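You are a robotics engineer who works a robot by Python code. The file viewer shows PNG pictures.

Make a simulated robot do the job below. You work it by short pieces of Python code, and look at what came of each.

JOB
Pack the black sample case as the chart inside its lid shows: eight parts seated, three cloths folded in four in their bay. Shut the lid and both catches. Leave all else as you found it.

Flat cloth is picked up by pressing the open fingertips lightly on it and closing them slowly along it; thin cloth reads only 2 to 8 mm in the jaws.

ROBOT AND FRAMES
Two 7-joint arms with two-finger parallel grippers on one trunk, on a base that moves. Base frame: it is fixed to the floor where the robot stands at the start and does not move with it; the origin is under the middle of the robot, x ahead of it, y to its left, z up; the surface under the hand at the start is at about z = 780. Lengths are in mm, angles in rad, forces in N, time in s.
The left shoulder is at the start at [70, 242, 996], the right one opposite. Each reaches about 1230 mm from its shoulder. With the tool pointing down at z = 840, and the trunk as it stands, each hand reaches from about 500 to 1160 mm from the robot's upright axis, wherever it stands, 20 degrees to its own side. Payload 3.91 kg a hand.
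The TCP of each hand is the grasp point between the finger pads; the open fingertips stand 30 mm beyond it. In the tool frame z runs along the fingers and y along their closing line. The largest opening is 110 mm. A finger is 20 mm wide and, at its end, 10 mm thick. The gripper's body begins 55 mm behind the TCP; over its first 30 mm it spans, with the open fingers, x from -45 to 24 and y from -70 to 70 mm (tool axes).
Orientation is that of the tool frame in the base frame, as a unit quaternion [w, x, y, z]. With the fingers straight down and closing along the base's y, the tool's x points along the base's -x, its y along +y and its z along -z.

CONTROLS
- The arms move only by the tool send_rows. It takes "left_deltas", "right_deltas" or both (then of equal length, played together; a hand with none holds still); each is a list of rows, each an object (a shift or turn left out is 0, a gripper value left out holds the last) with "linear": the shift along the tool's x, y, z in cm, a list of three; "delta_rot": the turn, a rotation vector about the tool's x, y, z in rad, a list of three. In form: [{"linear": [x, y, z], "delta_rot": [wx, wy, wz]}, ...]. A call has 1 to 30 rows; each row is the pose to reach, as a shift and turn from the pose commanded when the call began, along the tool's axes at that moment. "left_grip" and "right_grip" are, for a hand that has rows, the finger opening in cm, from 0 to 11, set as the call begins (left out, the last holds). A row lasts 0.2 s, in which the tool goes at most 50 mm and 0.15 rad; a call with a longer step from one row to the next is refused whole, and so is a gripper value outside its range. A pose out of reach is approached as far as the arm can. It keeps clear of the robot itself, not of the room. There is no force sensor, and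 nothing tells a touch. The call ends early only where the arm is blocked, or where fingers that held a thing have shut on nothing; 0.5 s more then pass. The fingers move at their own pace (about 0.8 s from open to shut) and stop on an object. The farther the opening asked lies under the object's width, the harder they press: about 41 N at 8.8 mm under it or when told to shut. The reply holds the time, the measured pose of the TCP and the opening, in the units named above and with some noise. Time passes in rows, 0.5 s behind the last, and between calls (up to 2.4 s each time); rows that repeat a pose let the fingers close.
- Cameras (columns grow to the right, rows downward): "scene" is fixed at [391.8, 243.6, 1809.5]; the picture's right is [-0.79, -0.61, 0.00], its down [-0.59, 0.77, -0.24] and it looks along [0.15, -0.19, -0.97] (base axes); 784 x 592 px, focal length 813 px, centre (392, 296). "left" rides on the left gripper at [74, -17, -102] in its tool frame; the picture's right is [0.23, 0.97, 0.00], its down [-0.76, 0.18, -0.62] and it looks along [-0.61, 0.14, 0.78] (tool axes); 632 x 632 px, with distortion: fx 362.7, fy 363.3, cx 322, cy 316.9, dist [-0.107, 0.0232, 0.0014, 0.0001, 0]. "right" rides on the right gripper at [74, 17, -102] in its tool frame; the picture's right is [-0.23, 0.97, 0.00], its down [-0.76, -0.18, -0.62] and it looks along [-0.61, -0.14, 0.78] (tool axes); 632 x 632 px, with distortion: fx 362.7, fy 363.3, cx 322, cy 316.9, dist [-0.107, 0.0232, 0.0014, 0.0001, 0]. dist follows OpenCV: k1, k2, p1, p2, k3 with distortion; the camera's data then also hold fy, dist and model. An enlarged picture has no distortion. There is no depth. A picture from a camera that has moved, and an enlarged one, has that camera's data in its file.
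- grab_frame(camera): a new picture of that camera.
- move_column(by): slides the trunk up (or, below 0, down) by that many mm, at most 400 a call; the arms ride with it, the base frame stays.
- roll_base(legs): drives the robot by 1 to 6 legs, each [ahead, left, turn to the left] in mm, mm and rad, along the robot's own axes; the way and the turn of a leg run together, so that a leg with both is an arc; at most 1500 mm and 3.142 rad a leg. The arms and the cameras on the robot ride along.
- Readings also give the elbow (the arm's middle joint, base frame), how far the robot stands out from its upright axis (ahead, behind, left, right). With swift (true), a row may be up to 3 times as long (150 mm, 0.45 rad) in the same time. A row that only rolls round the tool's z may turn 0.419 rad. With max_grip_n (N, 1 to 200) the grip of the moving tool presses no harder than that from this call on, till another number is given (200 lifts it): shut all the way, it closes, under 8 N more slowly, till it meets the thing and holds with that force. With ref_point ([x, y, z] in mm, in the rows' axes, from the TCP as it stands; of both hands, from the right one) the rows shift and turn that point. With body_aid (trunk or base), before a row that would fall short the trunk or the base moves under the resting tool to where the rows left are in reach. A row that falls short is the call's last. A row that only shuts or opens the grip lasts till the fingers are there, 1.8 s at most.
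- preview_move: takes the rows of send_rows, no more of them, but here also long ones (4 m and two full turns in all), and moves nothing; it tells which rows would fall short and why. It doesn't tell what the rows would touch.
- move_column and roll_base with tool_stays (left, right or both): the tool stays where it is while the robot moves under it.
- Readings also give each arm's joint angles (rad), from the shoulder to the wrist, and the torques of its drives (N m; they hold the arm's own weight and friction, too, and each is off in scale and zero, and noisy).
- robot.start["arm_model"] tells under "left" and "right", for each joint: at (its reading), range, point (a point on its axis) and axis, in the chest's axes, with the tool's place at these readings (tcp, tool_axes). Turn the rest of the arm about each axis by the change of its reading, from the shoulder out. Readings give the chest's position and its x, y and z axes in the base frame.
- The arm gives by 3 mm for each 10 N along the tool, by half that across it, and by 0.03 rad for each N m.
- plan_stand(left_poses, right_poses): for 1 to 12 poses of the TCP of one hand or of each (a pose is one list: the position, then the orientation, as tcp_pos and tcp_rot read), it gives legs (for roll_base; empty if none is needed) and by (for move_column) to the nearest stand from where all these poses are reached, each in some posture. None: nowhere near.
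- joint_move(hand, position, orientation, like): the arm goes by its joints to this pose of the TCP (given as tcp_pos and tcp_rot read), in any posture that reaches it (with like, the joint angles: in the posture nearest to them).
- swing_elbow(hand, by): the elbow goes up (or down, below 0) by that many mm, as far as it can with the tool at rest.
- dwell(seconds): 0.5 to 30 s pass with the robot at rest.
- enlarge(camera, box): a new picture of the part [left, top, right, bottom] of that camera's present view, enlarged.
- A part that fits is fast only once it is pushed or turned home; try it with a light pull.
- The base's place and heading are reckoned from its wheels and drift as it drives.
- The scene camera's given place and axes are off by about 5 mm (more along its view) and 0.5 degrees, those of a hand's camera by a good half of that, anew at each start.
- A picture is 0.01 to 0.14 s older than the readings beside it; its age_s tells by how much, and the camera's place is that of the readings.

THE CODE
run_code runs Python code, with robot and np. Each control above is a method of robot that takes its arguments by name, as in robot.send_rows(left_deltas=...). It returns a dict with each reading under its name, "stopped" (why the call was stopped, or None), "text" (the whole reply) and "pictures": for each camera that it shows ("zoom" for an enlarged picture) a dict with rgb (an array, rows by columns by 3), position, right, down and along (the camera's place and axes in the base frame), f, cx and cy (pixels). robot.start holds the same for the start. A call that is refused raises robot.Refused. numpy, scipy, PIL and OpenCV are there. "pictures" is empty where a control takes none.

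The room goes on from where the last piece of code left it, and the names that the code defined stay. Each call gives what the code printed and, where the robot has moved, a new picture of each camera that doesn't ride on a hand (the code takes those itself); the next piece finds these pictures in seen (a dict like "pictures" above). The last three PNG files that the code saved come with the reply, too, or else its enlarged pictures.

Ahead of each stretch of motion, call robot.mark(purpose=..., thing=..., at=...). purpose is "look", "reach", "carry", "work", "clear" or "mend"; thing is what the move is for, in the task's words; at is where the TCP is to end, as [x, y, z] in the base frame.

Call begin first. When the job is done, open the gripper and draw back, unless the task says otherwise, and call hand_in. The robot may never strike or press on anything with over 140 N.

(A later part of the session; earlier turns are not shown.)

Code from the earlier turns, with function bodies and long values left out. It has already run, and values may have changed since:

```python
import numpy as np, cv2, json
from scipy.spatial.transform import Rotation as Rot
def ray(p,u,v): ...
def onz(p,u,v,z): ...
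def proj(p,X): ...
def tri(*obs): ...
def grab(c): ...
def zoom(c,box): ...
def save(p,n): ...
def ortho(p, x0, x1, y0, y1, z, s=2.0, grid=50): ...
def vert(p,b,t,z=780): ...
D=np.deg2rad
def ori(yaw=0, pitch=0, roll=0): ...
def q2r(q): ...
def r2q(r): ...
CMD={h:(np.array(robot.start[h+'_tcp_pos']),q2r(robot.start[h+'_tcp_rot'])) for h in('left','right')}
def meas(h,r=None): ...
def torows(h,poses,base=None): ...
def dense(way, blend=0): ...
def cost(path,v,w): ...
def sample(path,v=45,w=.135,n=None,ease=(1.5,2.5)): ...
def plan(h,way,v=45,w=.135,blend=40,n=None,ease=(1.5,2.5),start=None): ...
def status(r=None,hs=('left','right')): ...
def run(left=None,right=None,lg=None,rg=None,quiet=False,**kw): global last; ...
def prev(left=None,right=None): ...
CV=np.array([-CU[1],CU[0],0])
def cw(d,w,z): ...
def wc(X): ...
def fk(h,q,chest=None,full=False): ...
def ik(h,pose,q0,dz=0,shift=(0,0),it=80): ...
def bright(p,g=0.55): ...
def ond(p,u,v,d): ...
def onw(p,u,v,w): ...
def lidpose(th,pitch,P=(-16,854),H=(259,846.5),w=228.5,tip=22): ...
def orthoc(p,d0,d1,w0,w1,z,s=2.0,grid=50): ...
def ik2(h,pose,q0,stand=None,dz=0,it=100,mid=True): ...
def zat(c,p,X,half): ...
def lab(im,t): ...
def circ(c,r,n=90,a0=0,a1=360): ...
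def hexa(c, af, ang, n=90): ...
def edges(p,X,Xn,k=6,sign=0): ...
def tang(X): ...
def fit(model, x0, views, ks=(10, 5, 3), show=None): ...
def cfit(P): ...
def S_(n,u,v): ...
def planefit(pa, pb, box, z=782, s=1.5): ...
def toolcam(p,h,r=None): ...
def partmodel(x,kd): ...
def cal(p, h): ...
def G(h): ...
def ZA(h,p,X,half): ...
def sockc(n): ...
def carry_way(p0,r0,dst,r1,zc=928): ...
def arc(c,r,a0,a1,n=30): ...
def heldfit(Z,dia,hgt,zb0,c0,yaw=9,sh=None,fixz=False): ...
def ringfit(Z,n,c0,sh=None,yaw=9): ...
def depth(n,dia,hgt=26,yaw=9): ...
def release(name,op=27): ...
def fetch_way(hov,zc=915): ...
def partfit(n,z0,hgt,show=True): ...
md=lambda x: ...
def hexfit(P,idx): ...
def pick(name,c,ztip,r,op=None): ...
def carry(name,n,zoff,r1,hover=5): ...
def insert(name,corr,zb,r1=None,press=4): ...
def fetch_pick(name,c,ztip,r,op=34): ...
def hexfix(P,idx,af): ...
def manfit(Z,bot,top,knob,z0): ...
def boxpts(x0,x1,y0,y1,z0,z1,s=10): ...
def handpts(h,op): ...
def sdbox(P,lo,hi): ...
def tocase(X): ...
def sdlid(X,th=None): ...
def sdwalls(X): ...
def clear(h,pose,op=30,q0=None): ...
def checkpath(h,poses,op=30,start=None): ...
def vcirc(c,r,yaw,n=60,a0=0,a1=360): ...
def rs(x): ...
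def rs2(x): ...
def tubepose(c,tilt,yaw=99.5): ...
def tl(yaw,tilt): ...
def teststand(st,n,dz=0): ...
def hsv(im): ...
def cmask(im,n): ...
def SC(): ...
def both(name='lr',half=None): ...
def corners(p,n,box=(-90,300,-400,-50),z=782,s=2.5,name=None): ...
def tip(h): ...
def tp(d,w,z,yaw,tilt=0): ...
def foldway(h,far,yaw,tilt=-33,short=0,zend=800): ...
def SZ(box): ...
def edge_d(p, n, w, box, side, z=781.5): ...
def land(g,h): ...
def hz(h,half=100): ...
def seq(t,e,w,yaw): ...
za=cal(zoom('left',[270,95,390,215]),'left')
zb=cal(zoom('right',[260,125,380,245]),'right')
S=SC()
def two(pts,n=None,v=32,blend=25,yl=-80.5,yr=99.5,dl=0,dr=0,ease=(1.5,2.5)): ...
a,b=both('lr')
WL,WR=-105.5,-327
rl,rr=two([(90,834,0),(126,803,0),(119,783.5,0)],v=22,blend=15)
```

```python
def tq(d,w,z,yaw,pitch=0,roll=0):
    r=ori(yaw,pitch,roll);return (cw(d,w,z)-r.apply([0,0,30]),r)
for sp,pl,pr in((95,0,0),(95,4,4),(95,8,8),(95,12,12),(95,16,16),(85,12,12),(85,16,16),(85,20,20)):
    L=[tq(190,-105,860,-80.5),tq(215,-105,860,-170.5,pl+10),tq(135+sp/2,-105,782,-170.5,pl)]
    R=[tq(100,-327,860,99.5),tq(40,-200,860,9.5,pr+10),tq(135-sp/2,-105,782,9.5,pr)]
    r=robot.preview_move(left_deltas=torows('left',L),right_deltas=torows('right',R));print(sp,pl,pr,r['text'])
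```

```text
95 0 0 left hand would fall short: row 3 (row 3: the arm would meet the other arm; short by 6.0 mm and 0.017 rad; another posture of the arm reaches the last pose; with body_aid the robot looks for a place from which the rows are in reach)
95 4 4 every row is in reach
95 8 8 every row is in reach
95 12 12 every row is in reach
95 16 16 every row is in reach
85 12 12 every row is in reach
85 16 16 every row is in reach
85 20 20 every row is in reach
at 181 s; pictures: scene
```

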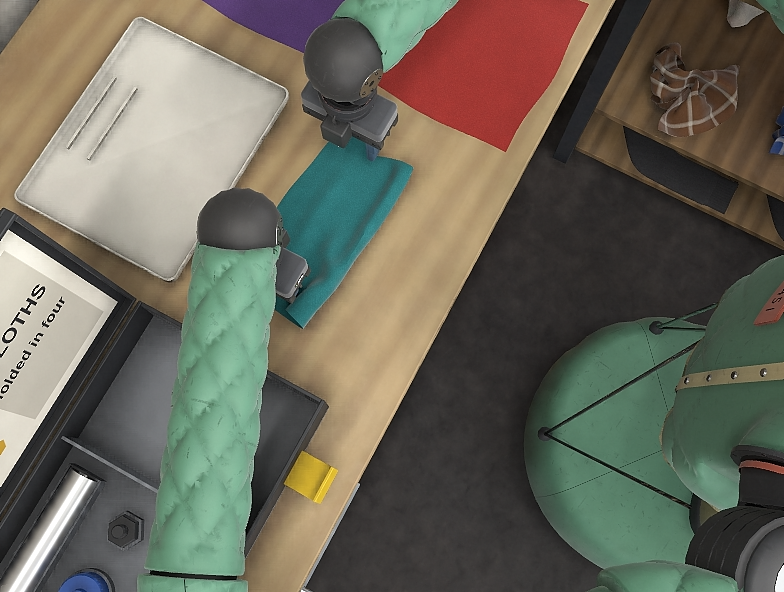

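```python
L=[tq(143,WL,812,-80.5),tq(195,-103,850,-170.5,7)]
R=[tq(143,WR,812,99.5),tq(60,-230,850,30,8),tq(85,-103,850,9.5,7)]
rl=plan('left',L,blend=15,n=15);rr=plan('right',R,blend=[15,50],n=15);pv=prev(left=rl,right=rr)
if 'every row' in pv['text']:
    robot.mark(purpose='reach',thing='teal cloth',at=rl[-1][0].tolist())
    run(left=rl,right=rr)
    a,b=both('lr')
    save(np.hstack([orthoc(a,20,240,-300,-30,783,2.3,25),orthoc(b,20,240,-300,-30,783,2.3,25)]),'o2')
    print(corners(SC(),'teal',name='o1'))
```

```text
every row is in reach
left [735.1 139.  880.3] err [ 0.2 -0.6  0.5] rerr 0.005 grip 48.0 q [ 1.7   0.77 -1.58  1.79  1.78 -1.69 -2.1 ] elb [397.0, 493.0, 1046.0]
right [618.1 120.  880.2] err [-1.1 -0.2  0.4] rerr 0.005 grip 48.2 q [ 1.77  0.21 -1.61  1.84  1.62 -1.52  1.64] elb [658.0, -384.0, 1094.0]
{'FL': array([ 81., -73.]), 'FR': array([  56.2, -335. ]), 'BL': array([191.8, -84.2]), 'BR': array([  77.4, -335.4]), 'area': 0.068}
at 184 s; pictures: scene, lr.png, o2.png, o1.png
```

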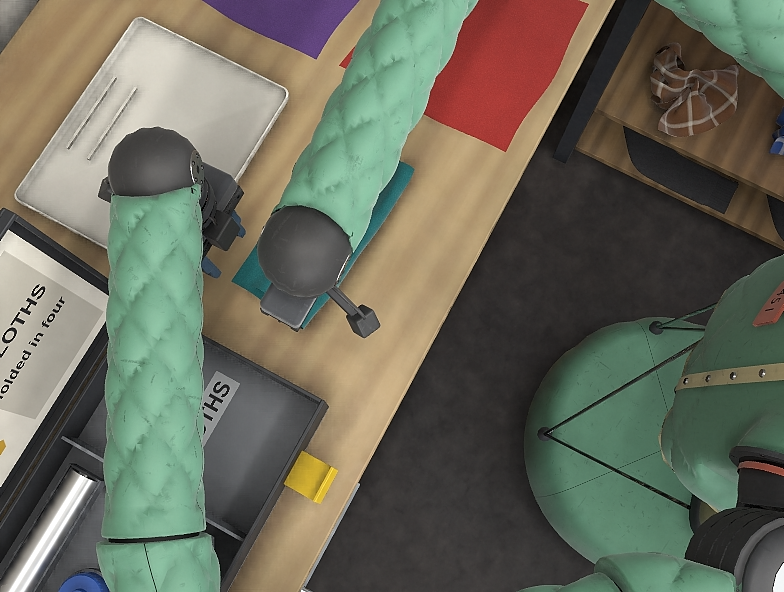

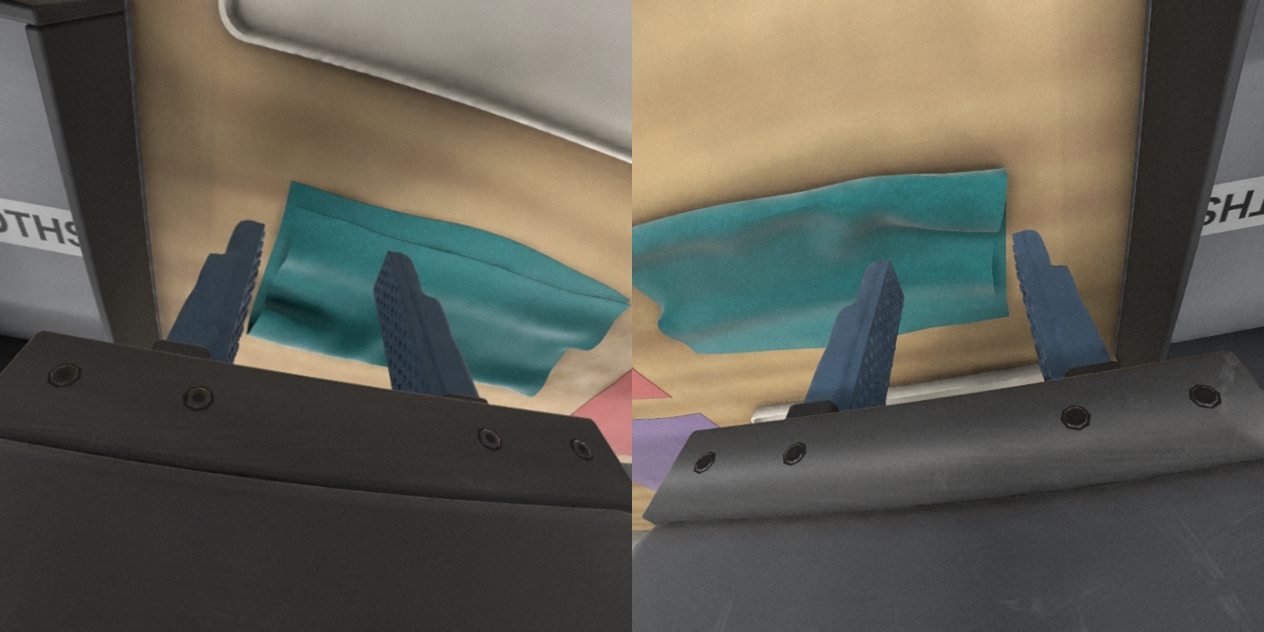

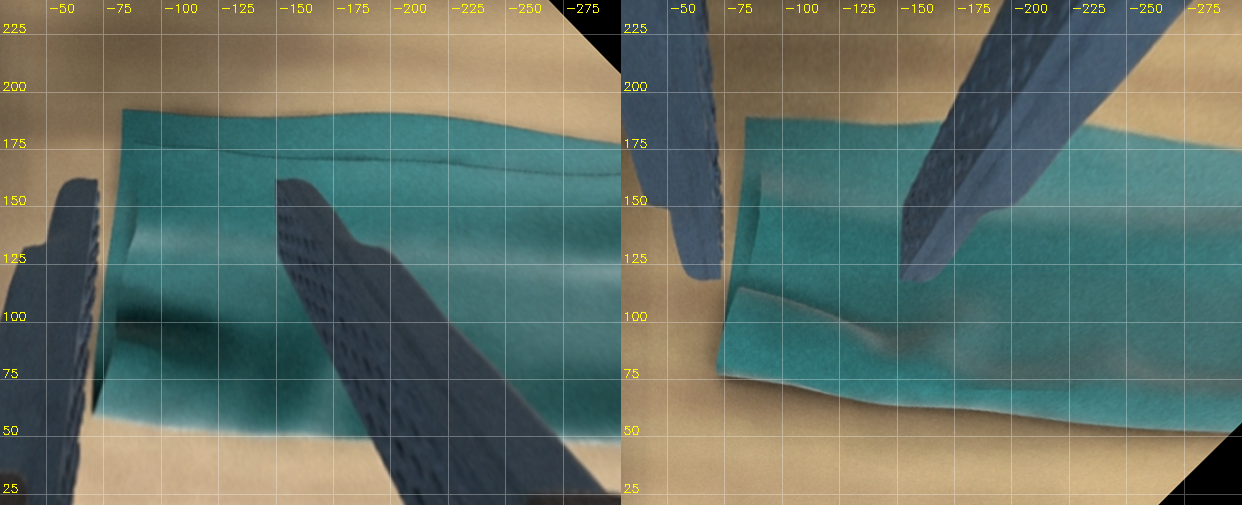

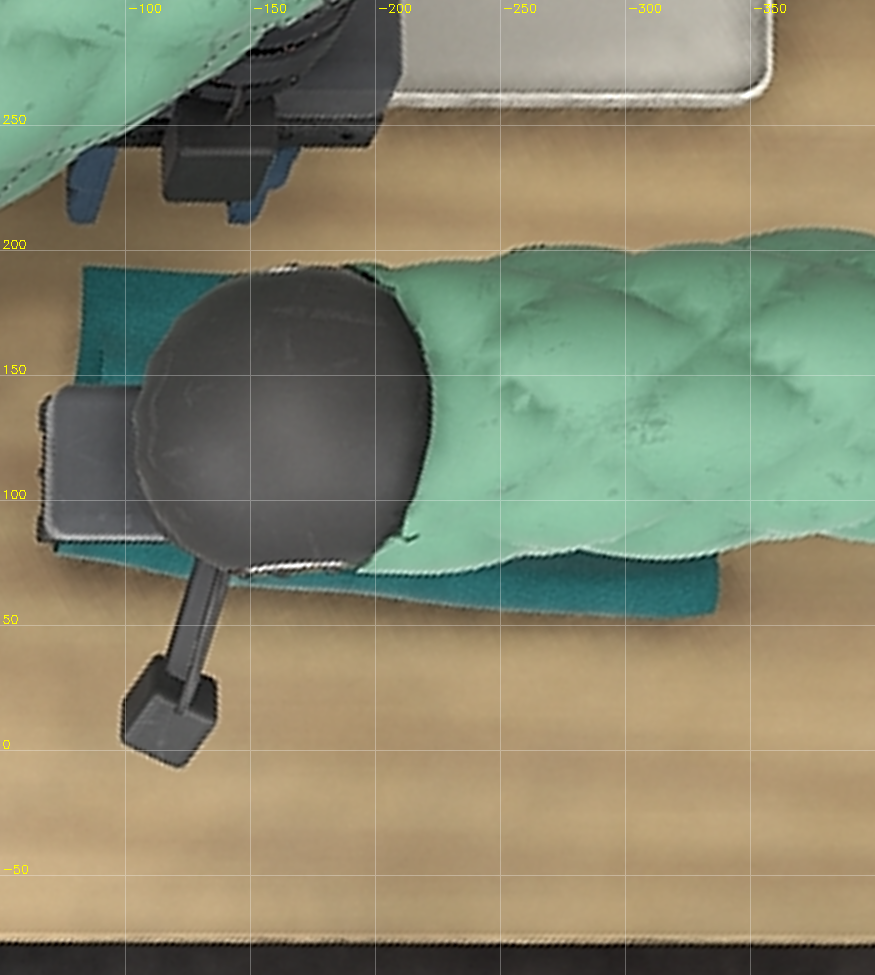

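```python
za=cal(zoom('left',[225,160,425,360]),'left');zb=cal(zoom('right',[215,145,415,345]),'right')
save(np.hstack([bright({'rgb':orthoc(z,55,205,-170,-55,783,5,10)},.7) for z in(za,zb)]),'o2')
```

```text
at 184 s; pictures: o2.png
```

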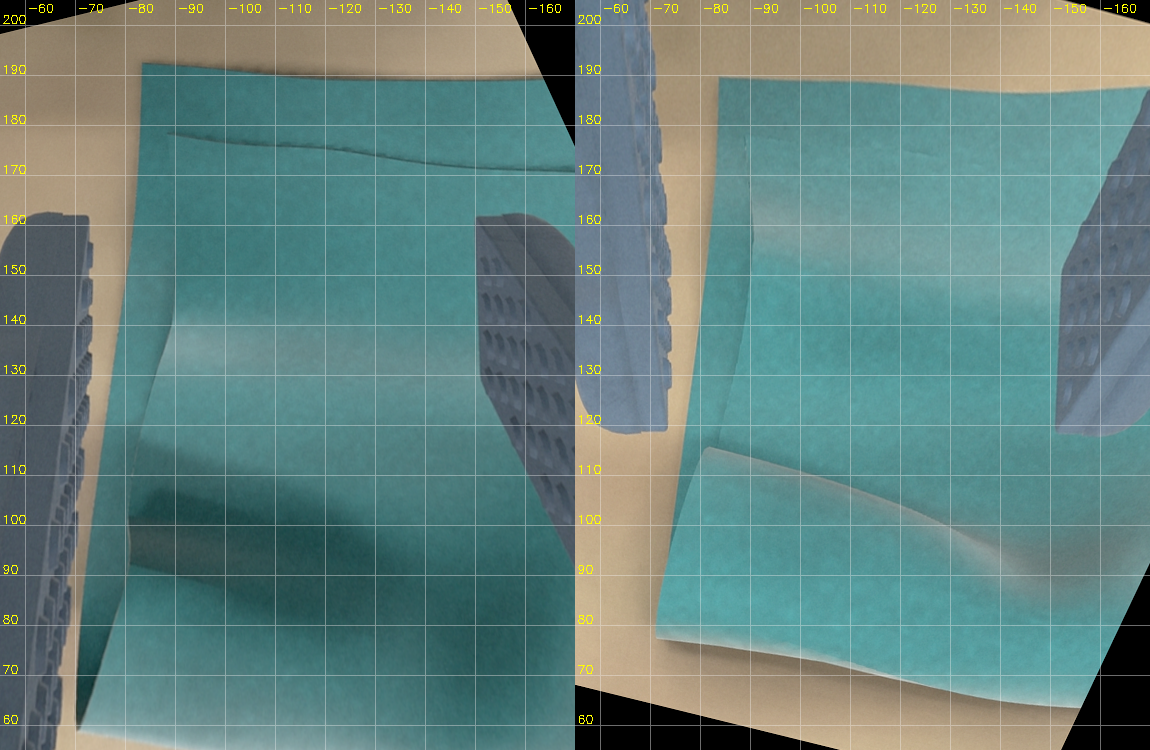

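```python
gR=tq(85,-104,780.2,4.5)
rr=plan('right',[(gR[0]+[0,0,7],gR[1])],n=4)+[(gR[0]+[0,0,2.5],gR[1]),gR];pv=prev(right=rr)
if 'every row' in pv['text']:
    robot.mark(purpose='reach',thing='teal cloth',at=gR[0].tolist())
    run(right=rr)
    z0=hz('right',140)
    run(right=[gR],rg=0,max_grip_n=35)
    z1=hz('right',140);save(np.hstack([z0['rgb'],z1['rgb']]),'r')
    za=cal(zoom('left',[225,160,425,360]),'left');save(np.hstack([za['rgb'],bright({'rgb':orthoc(za,55,213,-190,-50,783,4,10)},.7)]),'l')
```

```text
every row is in reach
right [622.5 119.7 812.3] err [-0.5 -0.1  2.1] rerr 0.003 grip 48.0 q [ 1.68  0.2  -1.65  1.8   1.65 -1.49  1.68] elb [666.0, -381.0, 1047.0]
right [622.6 119.9 812.2] err [-0.4  0.1  2. ] rerr 0.003 grip 2.0 q [ 1.68  0.2  -1.65  1.8   1.65 -1.49  1.68] elb [666.0, -381.0, 1046.0]
at 188 s; pictures: scene, r.png, l.png
```

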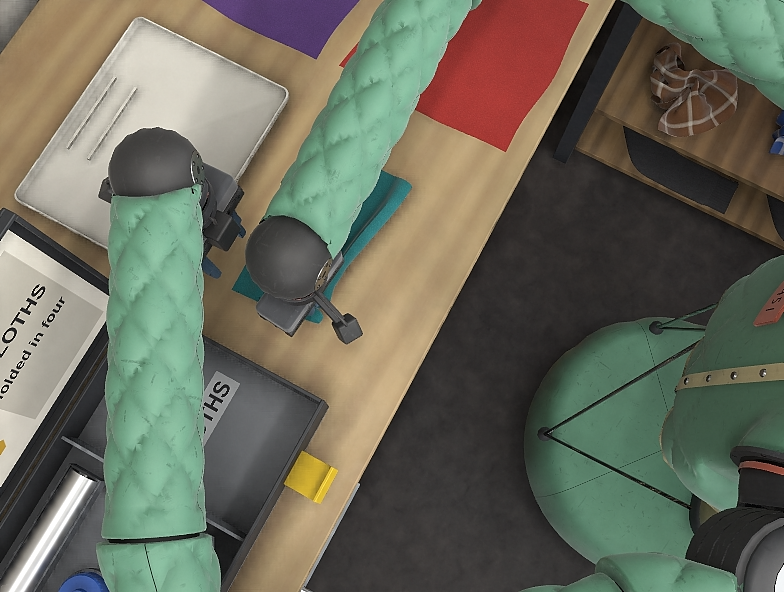

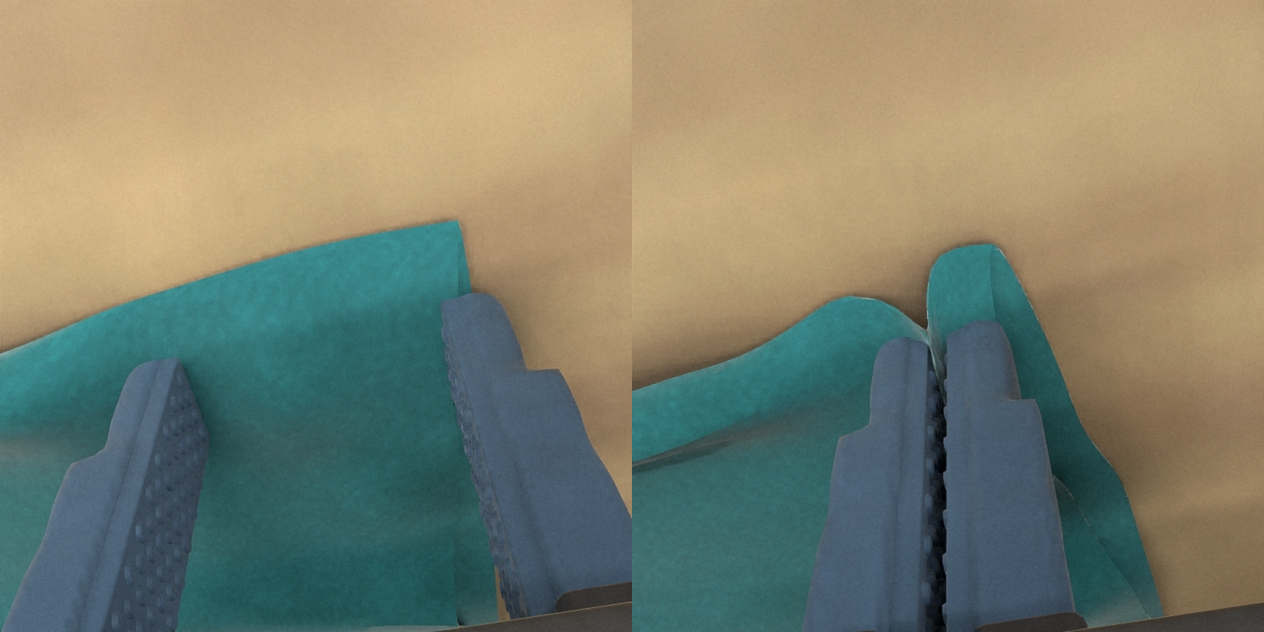

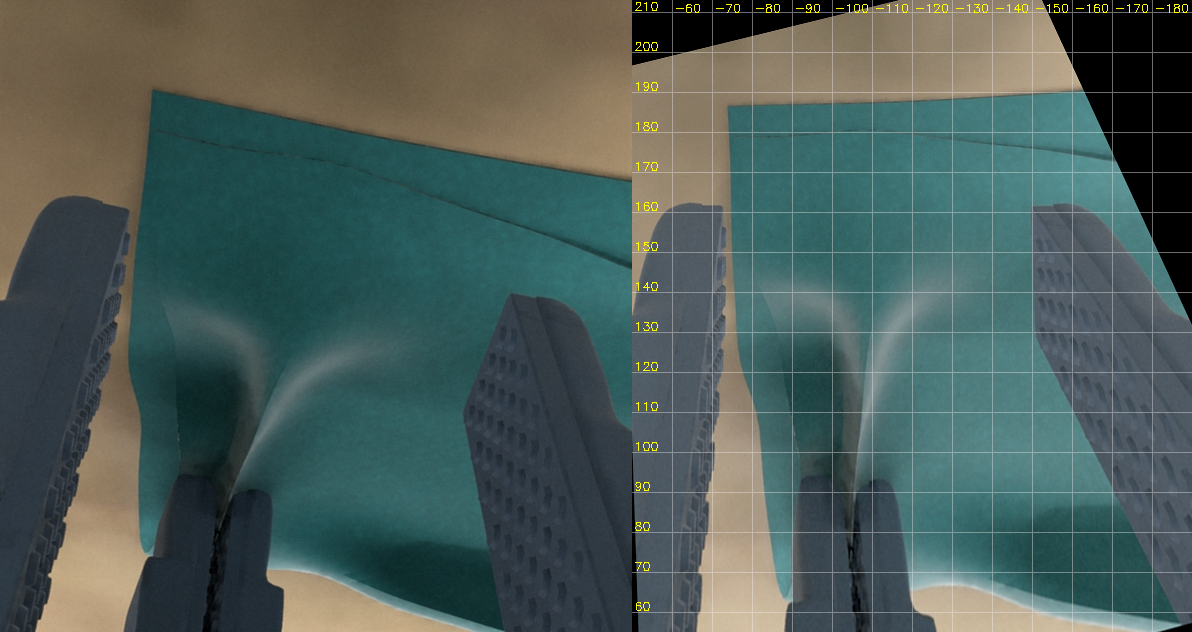

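```python
gL=tq(176,-107,780.3,-170.5,3);gR2=tq(85,-104,784,7,9)
rl=plan('left',[(gL[0]+[0,0,7],gL[1])],n=5)+[(gL[0]+[0,0,2.5],gL[1]),gL];rr=plan('right',[gR2],n=2,ease=(.5,.5));rr+=[rr[-1]]*5
pv=prev(left=rl,right=rr)
if 'every row' in pv['text']:
    robot.mark(purpose='reach',thing='teal cloth',at=gL[0].tolist())
    run(left=rl,right=rr)
    z0=hz('left',140)
    run(left=[gL],lg=0,max_grip_n=35)
    z1=hz('left',140);save(np.hstack([z0['rgb'],z1['rgb']]),'l')
    save(np.hstack([hz('left',55)['rgb'],hz('right',140)['rgb']]),'r')
```

```text
every row is in reach
left [714.7 131.8 811.8] err [-0.1 -0.3  1.5] rerr 0.004 grip 48.0 q [ 1.65  0.8  -1.63  1.89  1.66 -1.57 -2.05] elb [386.0, 505.0, 1019.0]
right [617.5 118.9 814.4] err [-0.8 -0.3  0.8] rerr 0.005 grip 2.0 q [ 1.71  0.2  -1.68  1.87  1.52 -1.47  1.71] elb [663.0, -380.0, 1063.0]
left [714.2 132.  811.7] err [-0.6 -0.1  1.4] rerr 0.005 grip 1.8 q [ 1.64  0.8  -1.63  1.89  1.66 -1.57 -2.05] elb [384.0, 506.0, 1018.0]
at 191 s; pictures: scene, l.png, r.png
```

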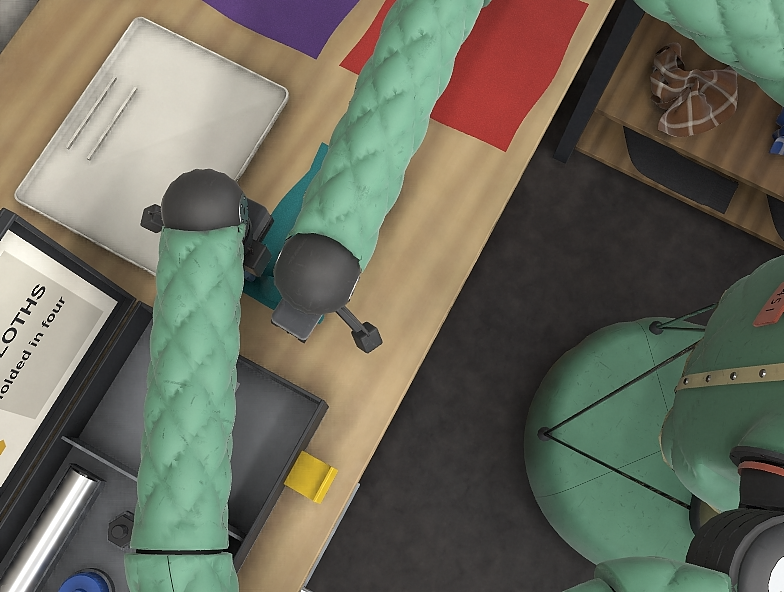

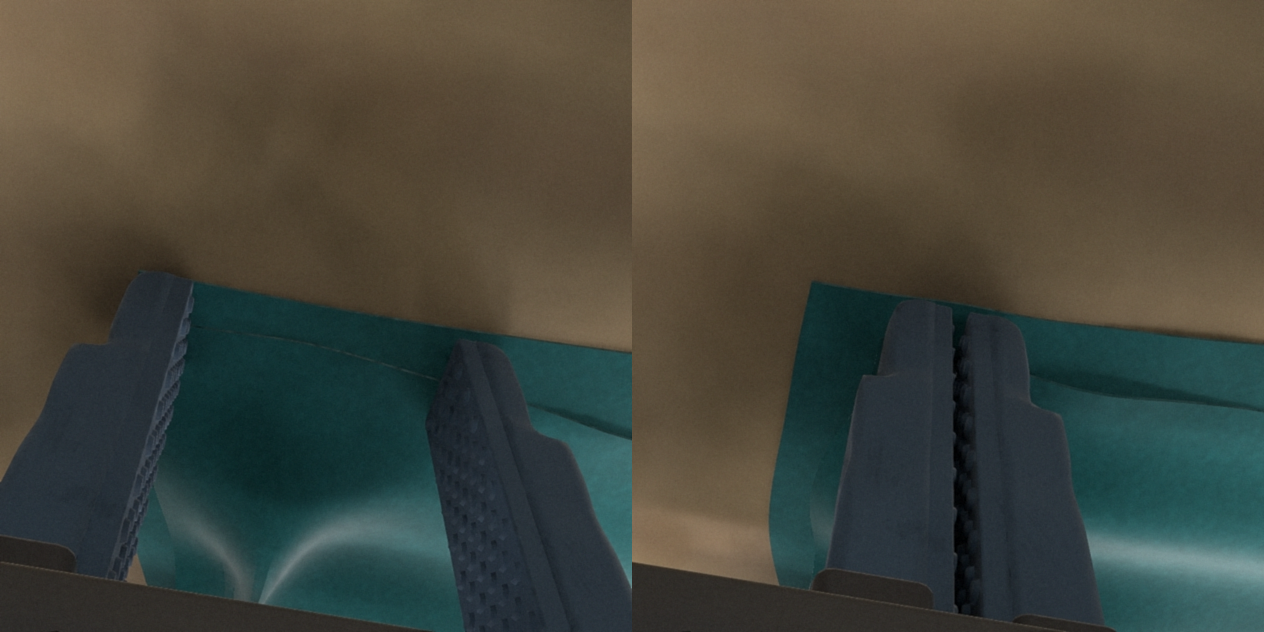

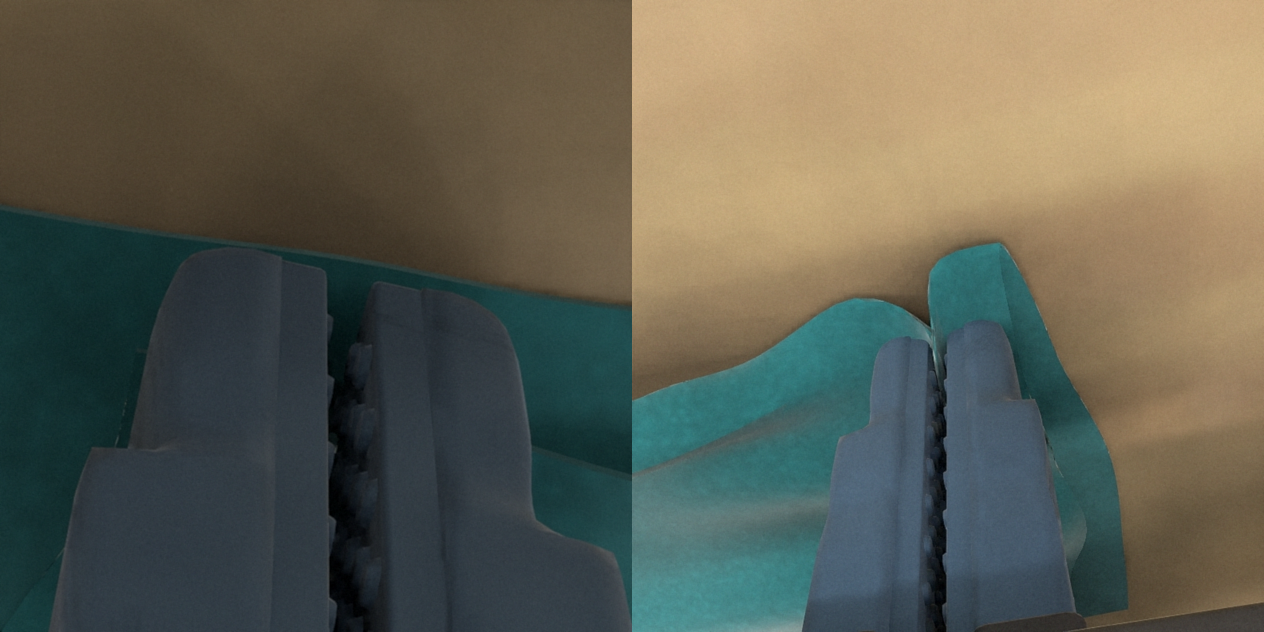

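```python
robot.mark(purpose='mend',thing='teal cloth',at=CMD['left'][0].tolist())
gR=tq(85,-104,780.8,5,3.5)
run(right=[gR],quiet=True)
run(left=[CMD['left']],right=[gR],lg=48,rg=48)
L=[tq(178,-107,805,-170.5,3),tq(192,-200,840,-170.5,3)];R=[tq(83,-104,805,5,3.5),tq(68,-200,840,6,3)]
rl=plan('left',L,blend=15,n=6);rr=plan('right',R,blend=15,n=6);pv=prev(left=rl,right=rr)
if 'every row' in pv['text']:
    run(left=rl,right=rr)
    a,b=both('lr')
    save(np.hstack([bright({'rgb':orthoc(z,30,220,-360,-50,783,2,25)},.75) for z in(a,b)]),'o2')
```

```text
left [714.5 132.6 811.7] err [-0.3  0.5  1.4] rerr 0.003 grip 47.5 q [ 1.64  0.8  -1.63  1.89  1.66 -1.57 -2.05] elb [385.0, 506.0, 1018.0]
right [620.8 119.  812.6] err [-0.4 -0.7  1.9] rerr 0.006 grip 48.2 q [ 1.69  0.2  -1.66  1.83  1.59 -1.48  1.7 ] elb [665.0, -381.0, 1050.0]
every row is in reach
left [745.9  43.6 870.5] err [-0.   0.5  0.5] rerr 0.005 grip 47.8 q [ 1.7   0.64 -1.59  1.8   1.73 -1.62 -1.97] elb [448.0, 444.0, 1050.0]
right [619.9  22.3 870. ] err [-0.6  0.1  0. ] rerr 0.007 grip 48.5 q [ 1.75  0.38 -1.61  1.98  1.67 -1.53  1.66] elb [654.0, -479.0, 1083.0]
at 199 s; pictures: scene, lr.png, o2.png
```

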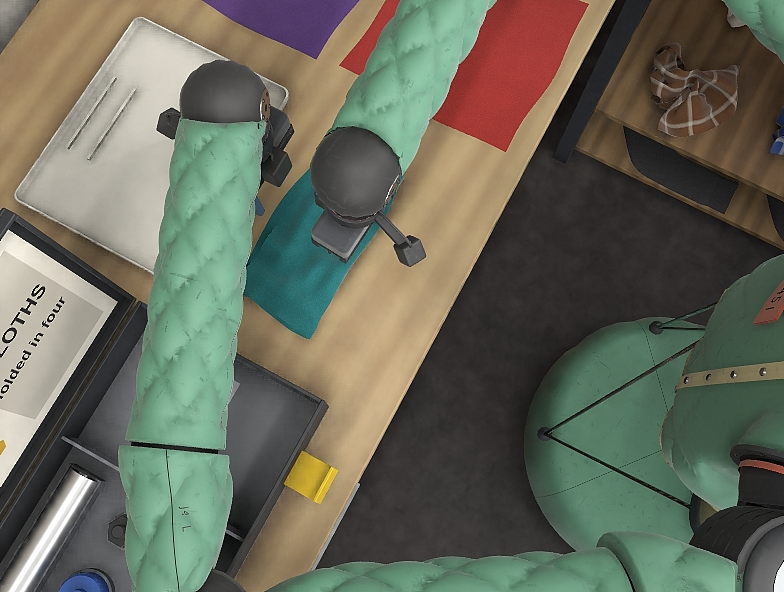

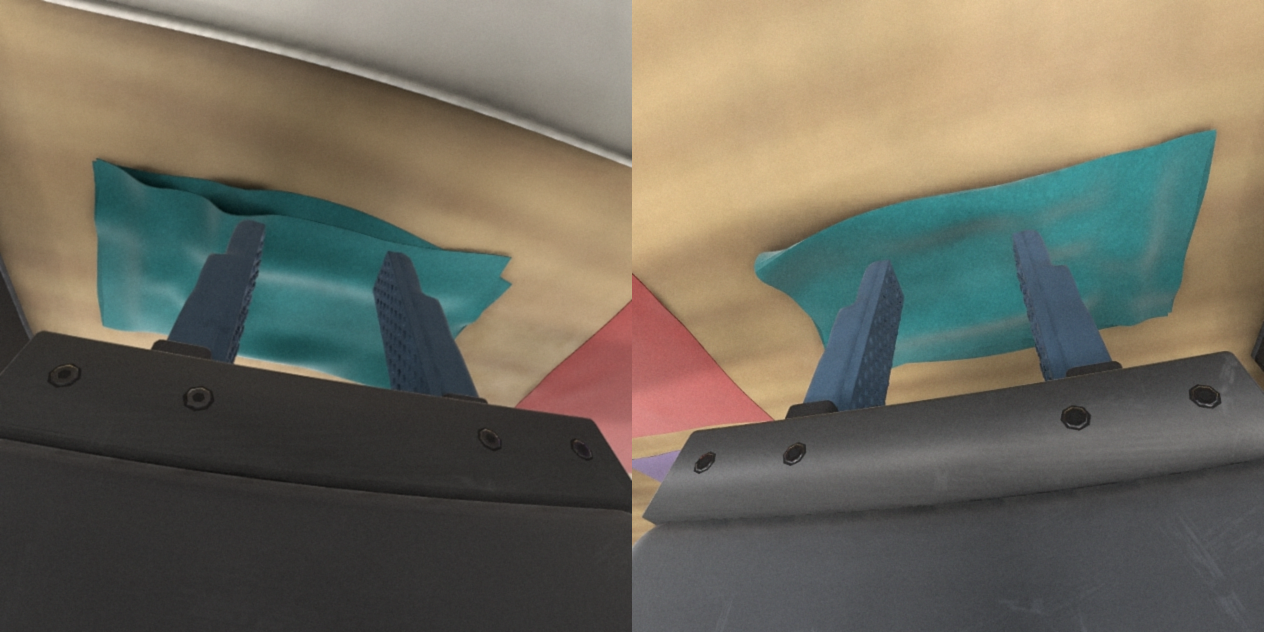

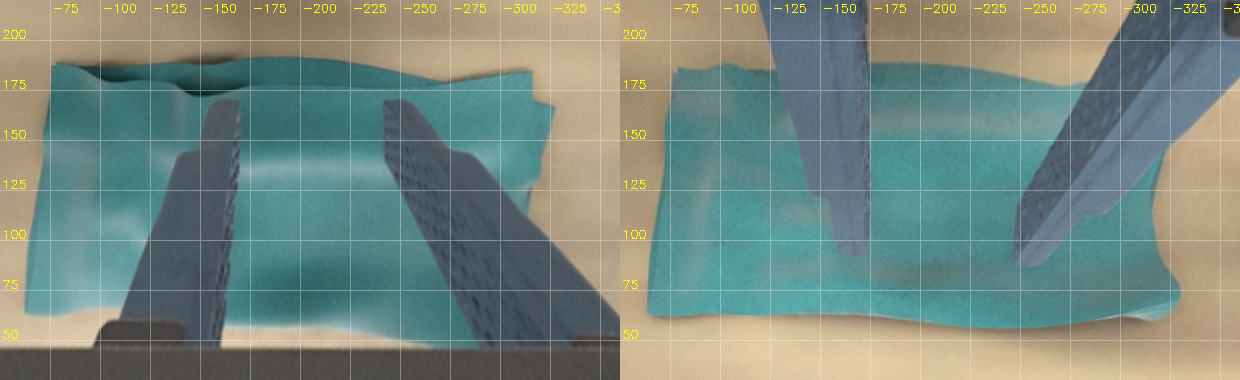

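```python
za=cal(zoom('left',[230,130,430,330]),'left');zb=cal(zoom('right',[205,120,425,340]),'right')
save(np.vstack([bright({'rgb':orthoc(za,160,205,-270,-130,782,7,10)},.7),bright({'rgb':orthoc(zb,45,100,-270,-130,784,7,10)},.7)]),'o2');save(bright(za,.7),'l')
```

```text
at 199 s; pictures: o2.png, l.png
```

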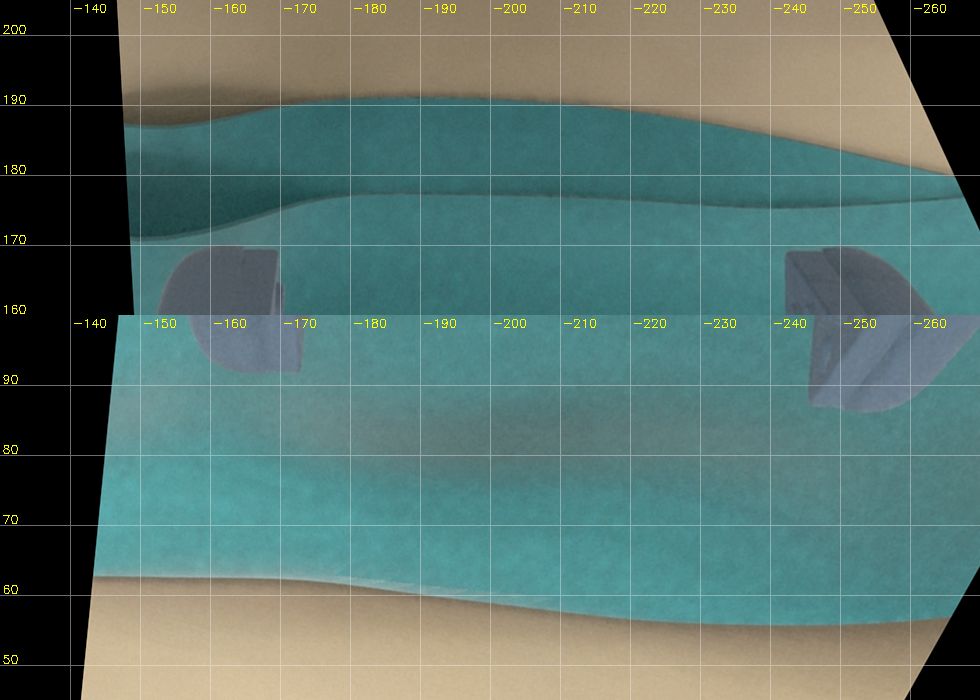

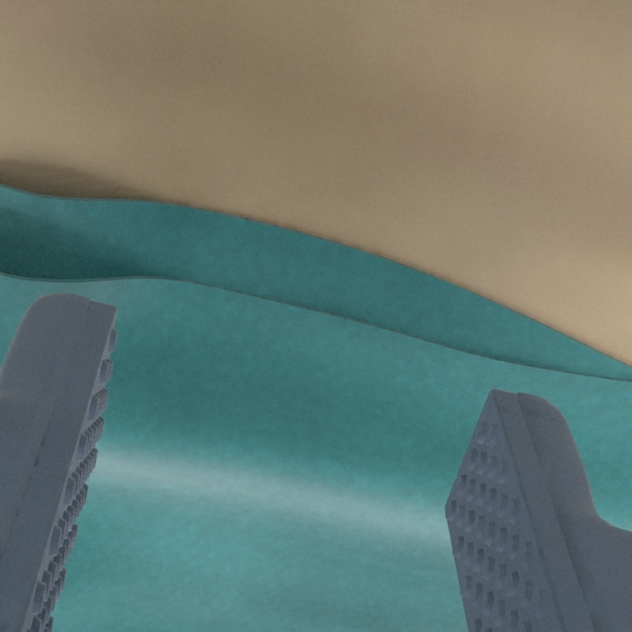

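```python
gL=tq(189.5,-196,779.2,-171.5,0);gR=tq(71,-196,780.2,7.5,0)
def land2(gL,gR,n=3):
    f=lambda h,g:plan(h,[(g[0]+[0,0,7],g[1])],n=n,ease=(1,1.5))+[(g[0]+[0,0,2.5],g[1]),g]
    return f('left',gL),f('right',gR)
rl,rr=land2(gL,gR);pv=prev(left=rl,right=rr)
if 'every row' in pv['text']:
    robot.mark(purpose='reach',thing='teal cloth',at=gL[0].tolist())
    run(left=rl,right=rr)
    _=both('lr0',140)
    run(left=[gL],right=[gR],lg=0,rg=0,max_grip_n=35)
    _=both('lr',140)
```

```text
every row is in reach
left [740.3  46.1 811.3] err [-1.  -0.2  2.1] rerr 0.003 grip 47.5 q [ 1.66  0.66 -1.65  1.85  1.62 -1.53 -1.96] elb [442.0, 452.0, 1028.0]
right [623.8  26.8 811.9] err [-0.6  0.   1.7] rerr 0.003 grip 48.5 q [ 1.68  0.37 -1.66  1.96  1.64 -1.49  1.61] elb [660.0, -473.0, 1046.0]
left [740.4  46.1 811.3] err [-0.9 -0.2  2.1] rerr 0.006 grip 1.8 q [ 1.66  0.66 -1.64  1.85  1.62 -1.53 -1.97] elb [442.0, 452.0, 1027.0]
right [624.3  26.8 812.2] err [-0.1  0.   2. ] rerr 0.004 grip 1.8 q [ 1.68  0.37 -1.66  1.96  1.64 -1.49  1.61] elb [660.0, -473.0, 1046.0]
at 202 s; pictures: scene, lr0.png, lr.png
```

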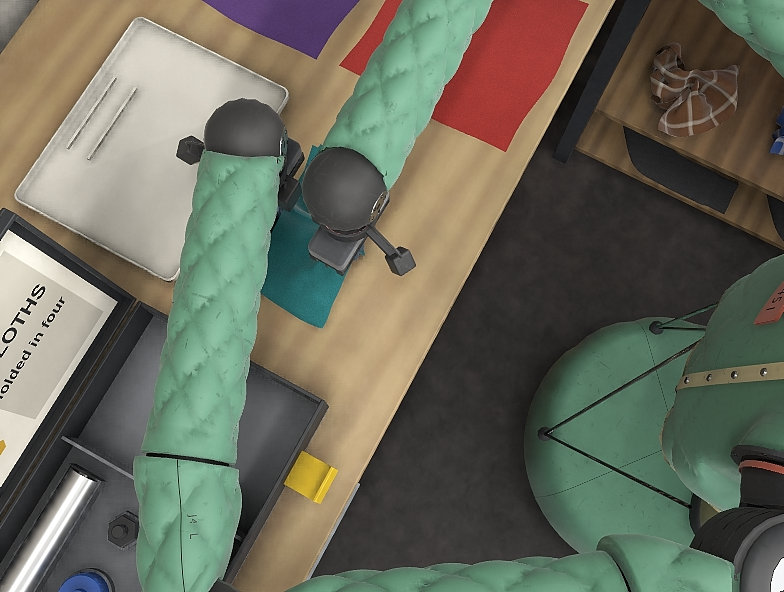

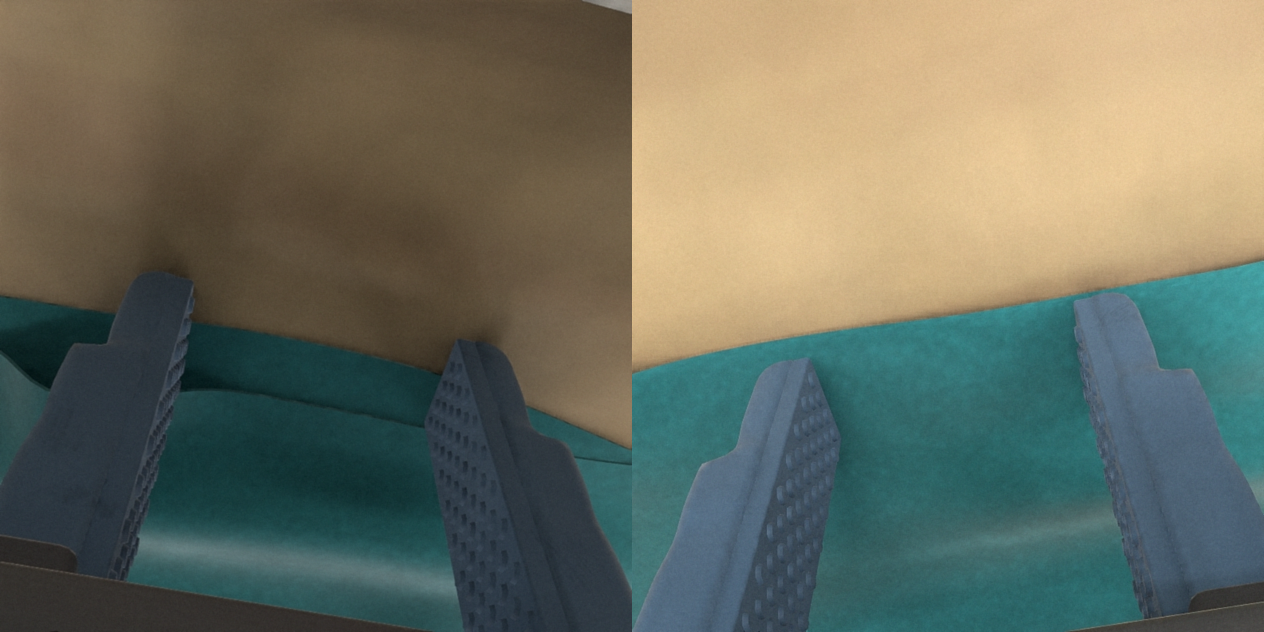

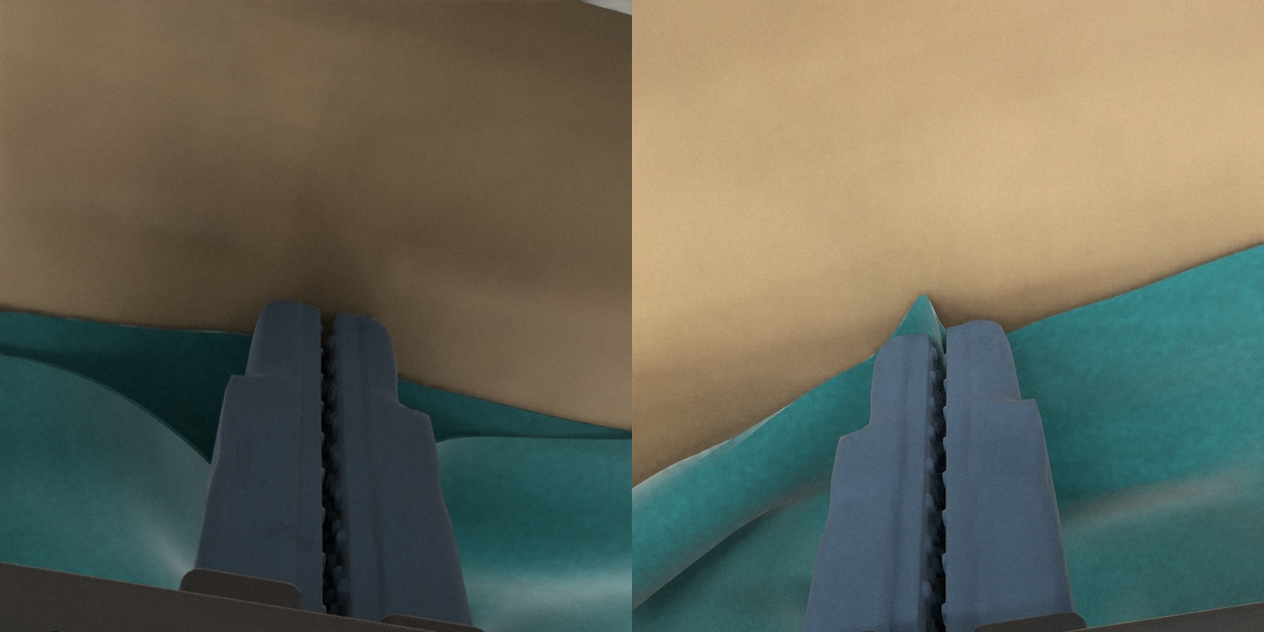

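```python
def pair(c,z,ang,sp,tilt=0,splay=0):
    # two hands on a line through c=(d,w); ang 0: left hand far, right near; ang 90: left hand at left
    u=np.array([np.cos(D(ang)),np.sin(D(ang))]);out=[]
    for s,y in((1,-170.5),(-1,9.5)):
        r=Rot.from_rotvec(-CV*D(tilt))*ori(y+ang,splay);q=np.array(c)+s*u*sp/2
        out.append((cw(q[0],q[1],z)-r.apply([0,0,30]),r))
    return out
def pairway(keys,v=35,n=None,blend=0,ease=(1.5,2.5)):
    # keys: (d,w,z,ang,sp,tilt,splay); smooth in key space, so the hands keep their distance
    K=np.array(keys,float);P=[K[0]]
    for i in range(1,len(K)):
        if i<len(K)-1 and blend:
            l1=np.linalg.norm(K[i,:3]-K[i-1,:3]);l2=np.linalg.norm(K[i+1,:3]-K[i,:3])
            a=K[i]+(K[i-1]-K[i])*min(.5,blend/max(l1,1e-6));c=K[i]+(K[i+1]-K[i])*min(.5,blend/max(l2,1e-6));s=P[-1]
            P+=[s+(a-s)*t for t in np.linspace(0,1,25)[1:]];P+=[(1-t)**2*a+2*t*(1-t)*K[i]+t*t*c for t in np.linspace(0,1,15)[1:]]
        else: s=P[-1];P+=[s+(K[i]-s)*t for t in np.linspace(0,1,25)[1:]]
    P=np.array(P);PS=[pair(k[:2],*k[2:]) for k in P]
    s=np.r_[0,np.cumsum(np.maximum(np.diff(cost([p[0] for p in PS],v,.135)),np.diff(cost([p[1] for p in PS],v,.135))))]
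    a,b=ease;n=n or int(np.ceil(s[-1]+(a+b)/2));t=np.linspace(0,n,n*20+1)
    sp=np.minimum(1,np.minimum((t+1e-3)/a,(n-t+1e-3)/b));u=np.r_[0,np.cumsum((sp[1:]+sp[:-1])/2)];u=u/u[-1]*s[-1]
    Q=[[np.interp(u[k*20],s,P[:,j]) for j in range(P.shape[1])] for k in range(1,n+1)]
    PS=[pair(k[:2],*k[2:]) for k in Q];return [p[0] for p in PS],[p[1] for p in PS]
K0=(130.2,-196,781,0,118.5,0,0);K1=(130.2,-196,912,0,118.5,0,1)
rl,rr=pairway([K0,K1],v=30);pv=prev(left=rl,right=rr)
if 'every row' in pv['text']:
    robot.mark(purpose='carry',thing='teal cloth',at=rl[-1][0].tolist())
    run(left=rl,right=rr)
    _=both('lr',140)
K2=(135,-190,985,25,118.5,0,2);K3=(190,95,985,90,118.5,20,3);K4=(215,95,915,90,118.5,20,3);K5=(105,95,800,90,118.5,22,3)
rl,rr=pairway([K1,K2,K3,K4],blend=50);print(len(rl));pv=prev(left=rl,right=rr);checkpath('left',rl,4);checkpath('right',rr,4)
rl,rr=pairway([K4,K5]);pv=prev(left=rl,right=rr);checkpath('left',rl,30);checkpath('right',rr,30)
```

```text
every row is in reach
left [741.   46.6 942.2] err [-0.7  0.2  0.2] rerr 0.006 grip 1.8 q [ 1.78  0.64 -1.56  1.81  1.78 -1.67 -1.97] elb [439.0, 446.0, 1085.0]
right [623.8  27.  942.2] err [-0.   0.3  0.2] rerr 0.002 grip 1.8 q [ 1.81  0.38 -1.54  1.92  1.8  -1.6   1.56] elb [648.0, -476.0, 1115.0]
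17
every row is in reach
rows 17 min lid/arm/wall [ 35. 103.  75.] at [16 16 16] ik 0.0 q end [ 1.81  1.22 -1.61  1.88  1.53 -1.41 -0.9 ]
rows 17 min lid/arm/wall [ 35. 103.  66.] at [16 16 16] ik 0.001 q end [ 1.79 -0.06 -1.58  1.38  1.44 -1.5  -0.13]
every row is in reach
rows 7 min lid/arm/wall [ 40. 109.   5.] at [0 0 6] ik 0.0 q end [ 1.67  1.42 -1.64  2.17  1.36 -1.26 -0.79]
rows 7 min lid/arm/wall [ 40. 109.   4.] at [0 0 6] ik 0.001 q end [ 1.73 -0.05 -1.69  1.66  1.32 -1.43  0.17]
at 205 s; pictures: scene, lr.png
```

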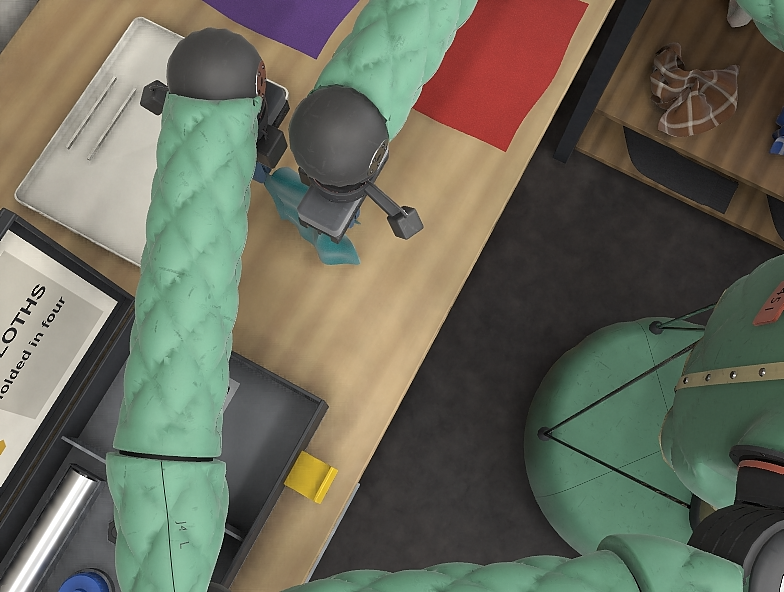

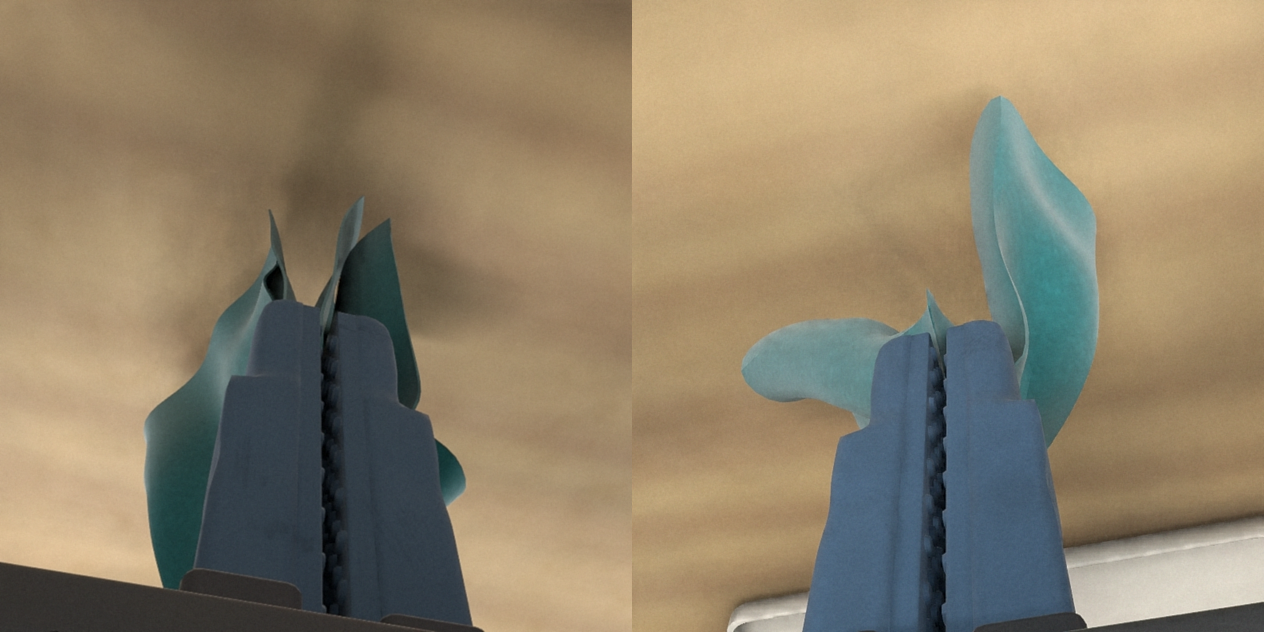

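```python
za,zb=hz('left',140),hz('right',140);zs=SZ([250,160,400,280]);save(bright(zs,.75),'z')
S=SC()
def T(*o): X,e=tri(*o);return wc(X).tolist(),e
print('A',T((zb,368,97),(S,358,264)),'B',T((zb,110,370),(za,465,485)),'A bulge',T((zb,463,220),(za,146,425)))
for n,u,v in(('c1',269,209),('c2',363,196),('c3',390,218)): print(n,[wc(onz(za,u,v,z)).tolist() for z in(800,815)])
```

```text
A ([52.2, -176.0, 804.5], [1.3, 1.3]) B ([102.5, -268.5, 832.2], [0.4, 0.4]) A bulge ([88.7, -154.3, 812.8], [0.1, 0.1])
c1 [[171.3, -183.2, 800.0], [177.0, -182.9, 815.0]]
c2 [[181.9, -210.9, 800.0], [186.8, -208.8, 815.0]]
c3 [[177.1, -221.0, 800.0], [182.4, -218.3, 815.0]]
at 205 s; pictures: z.png
```

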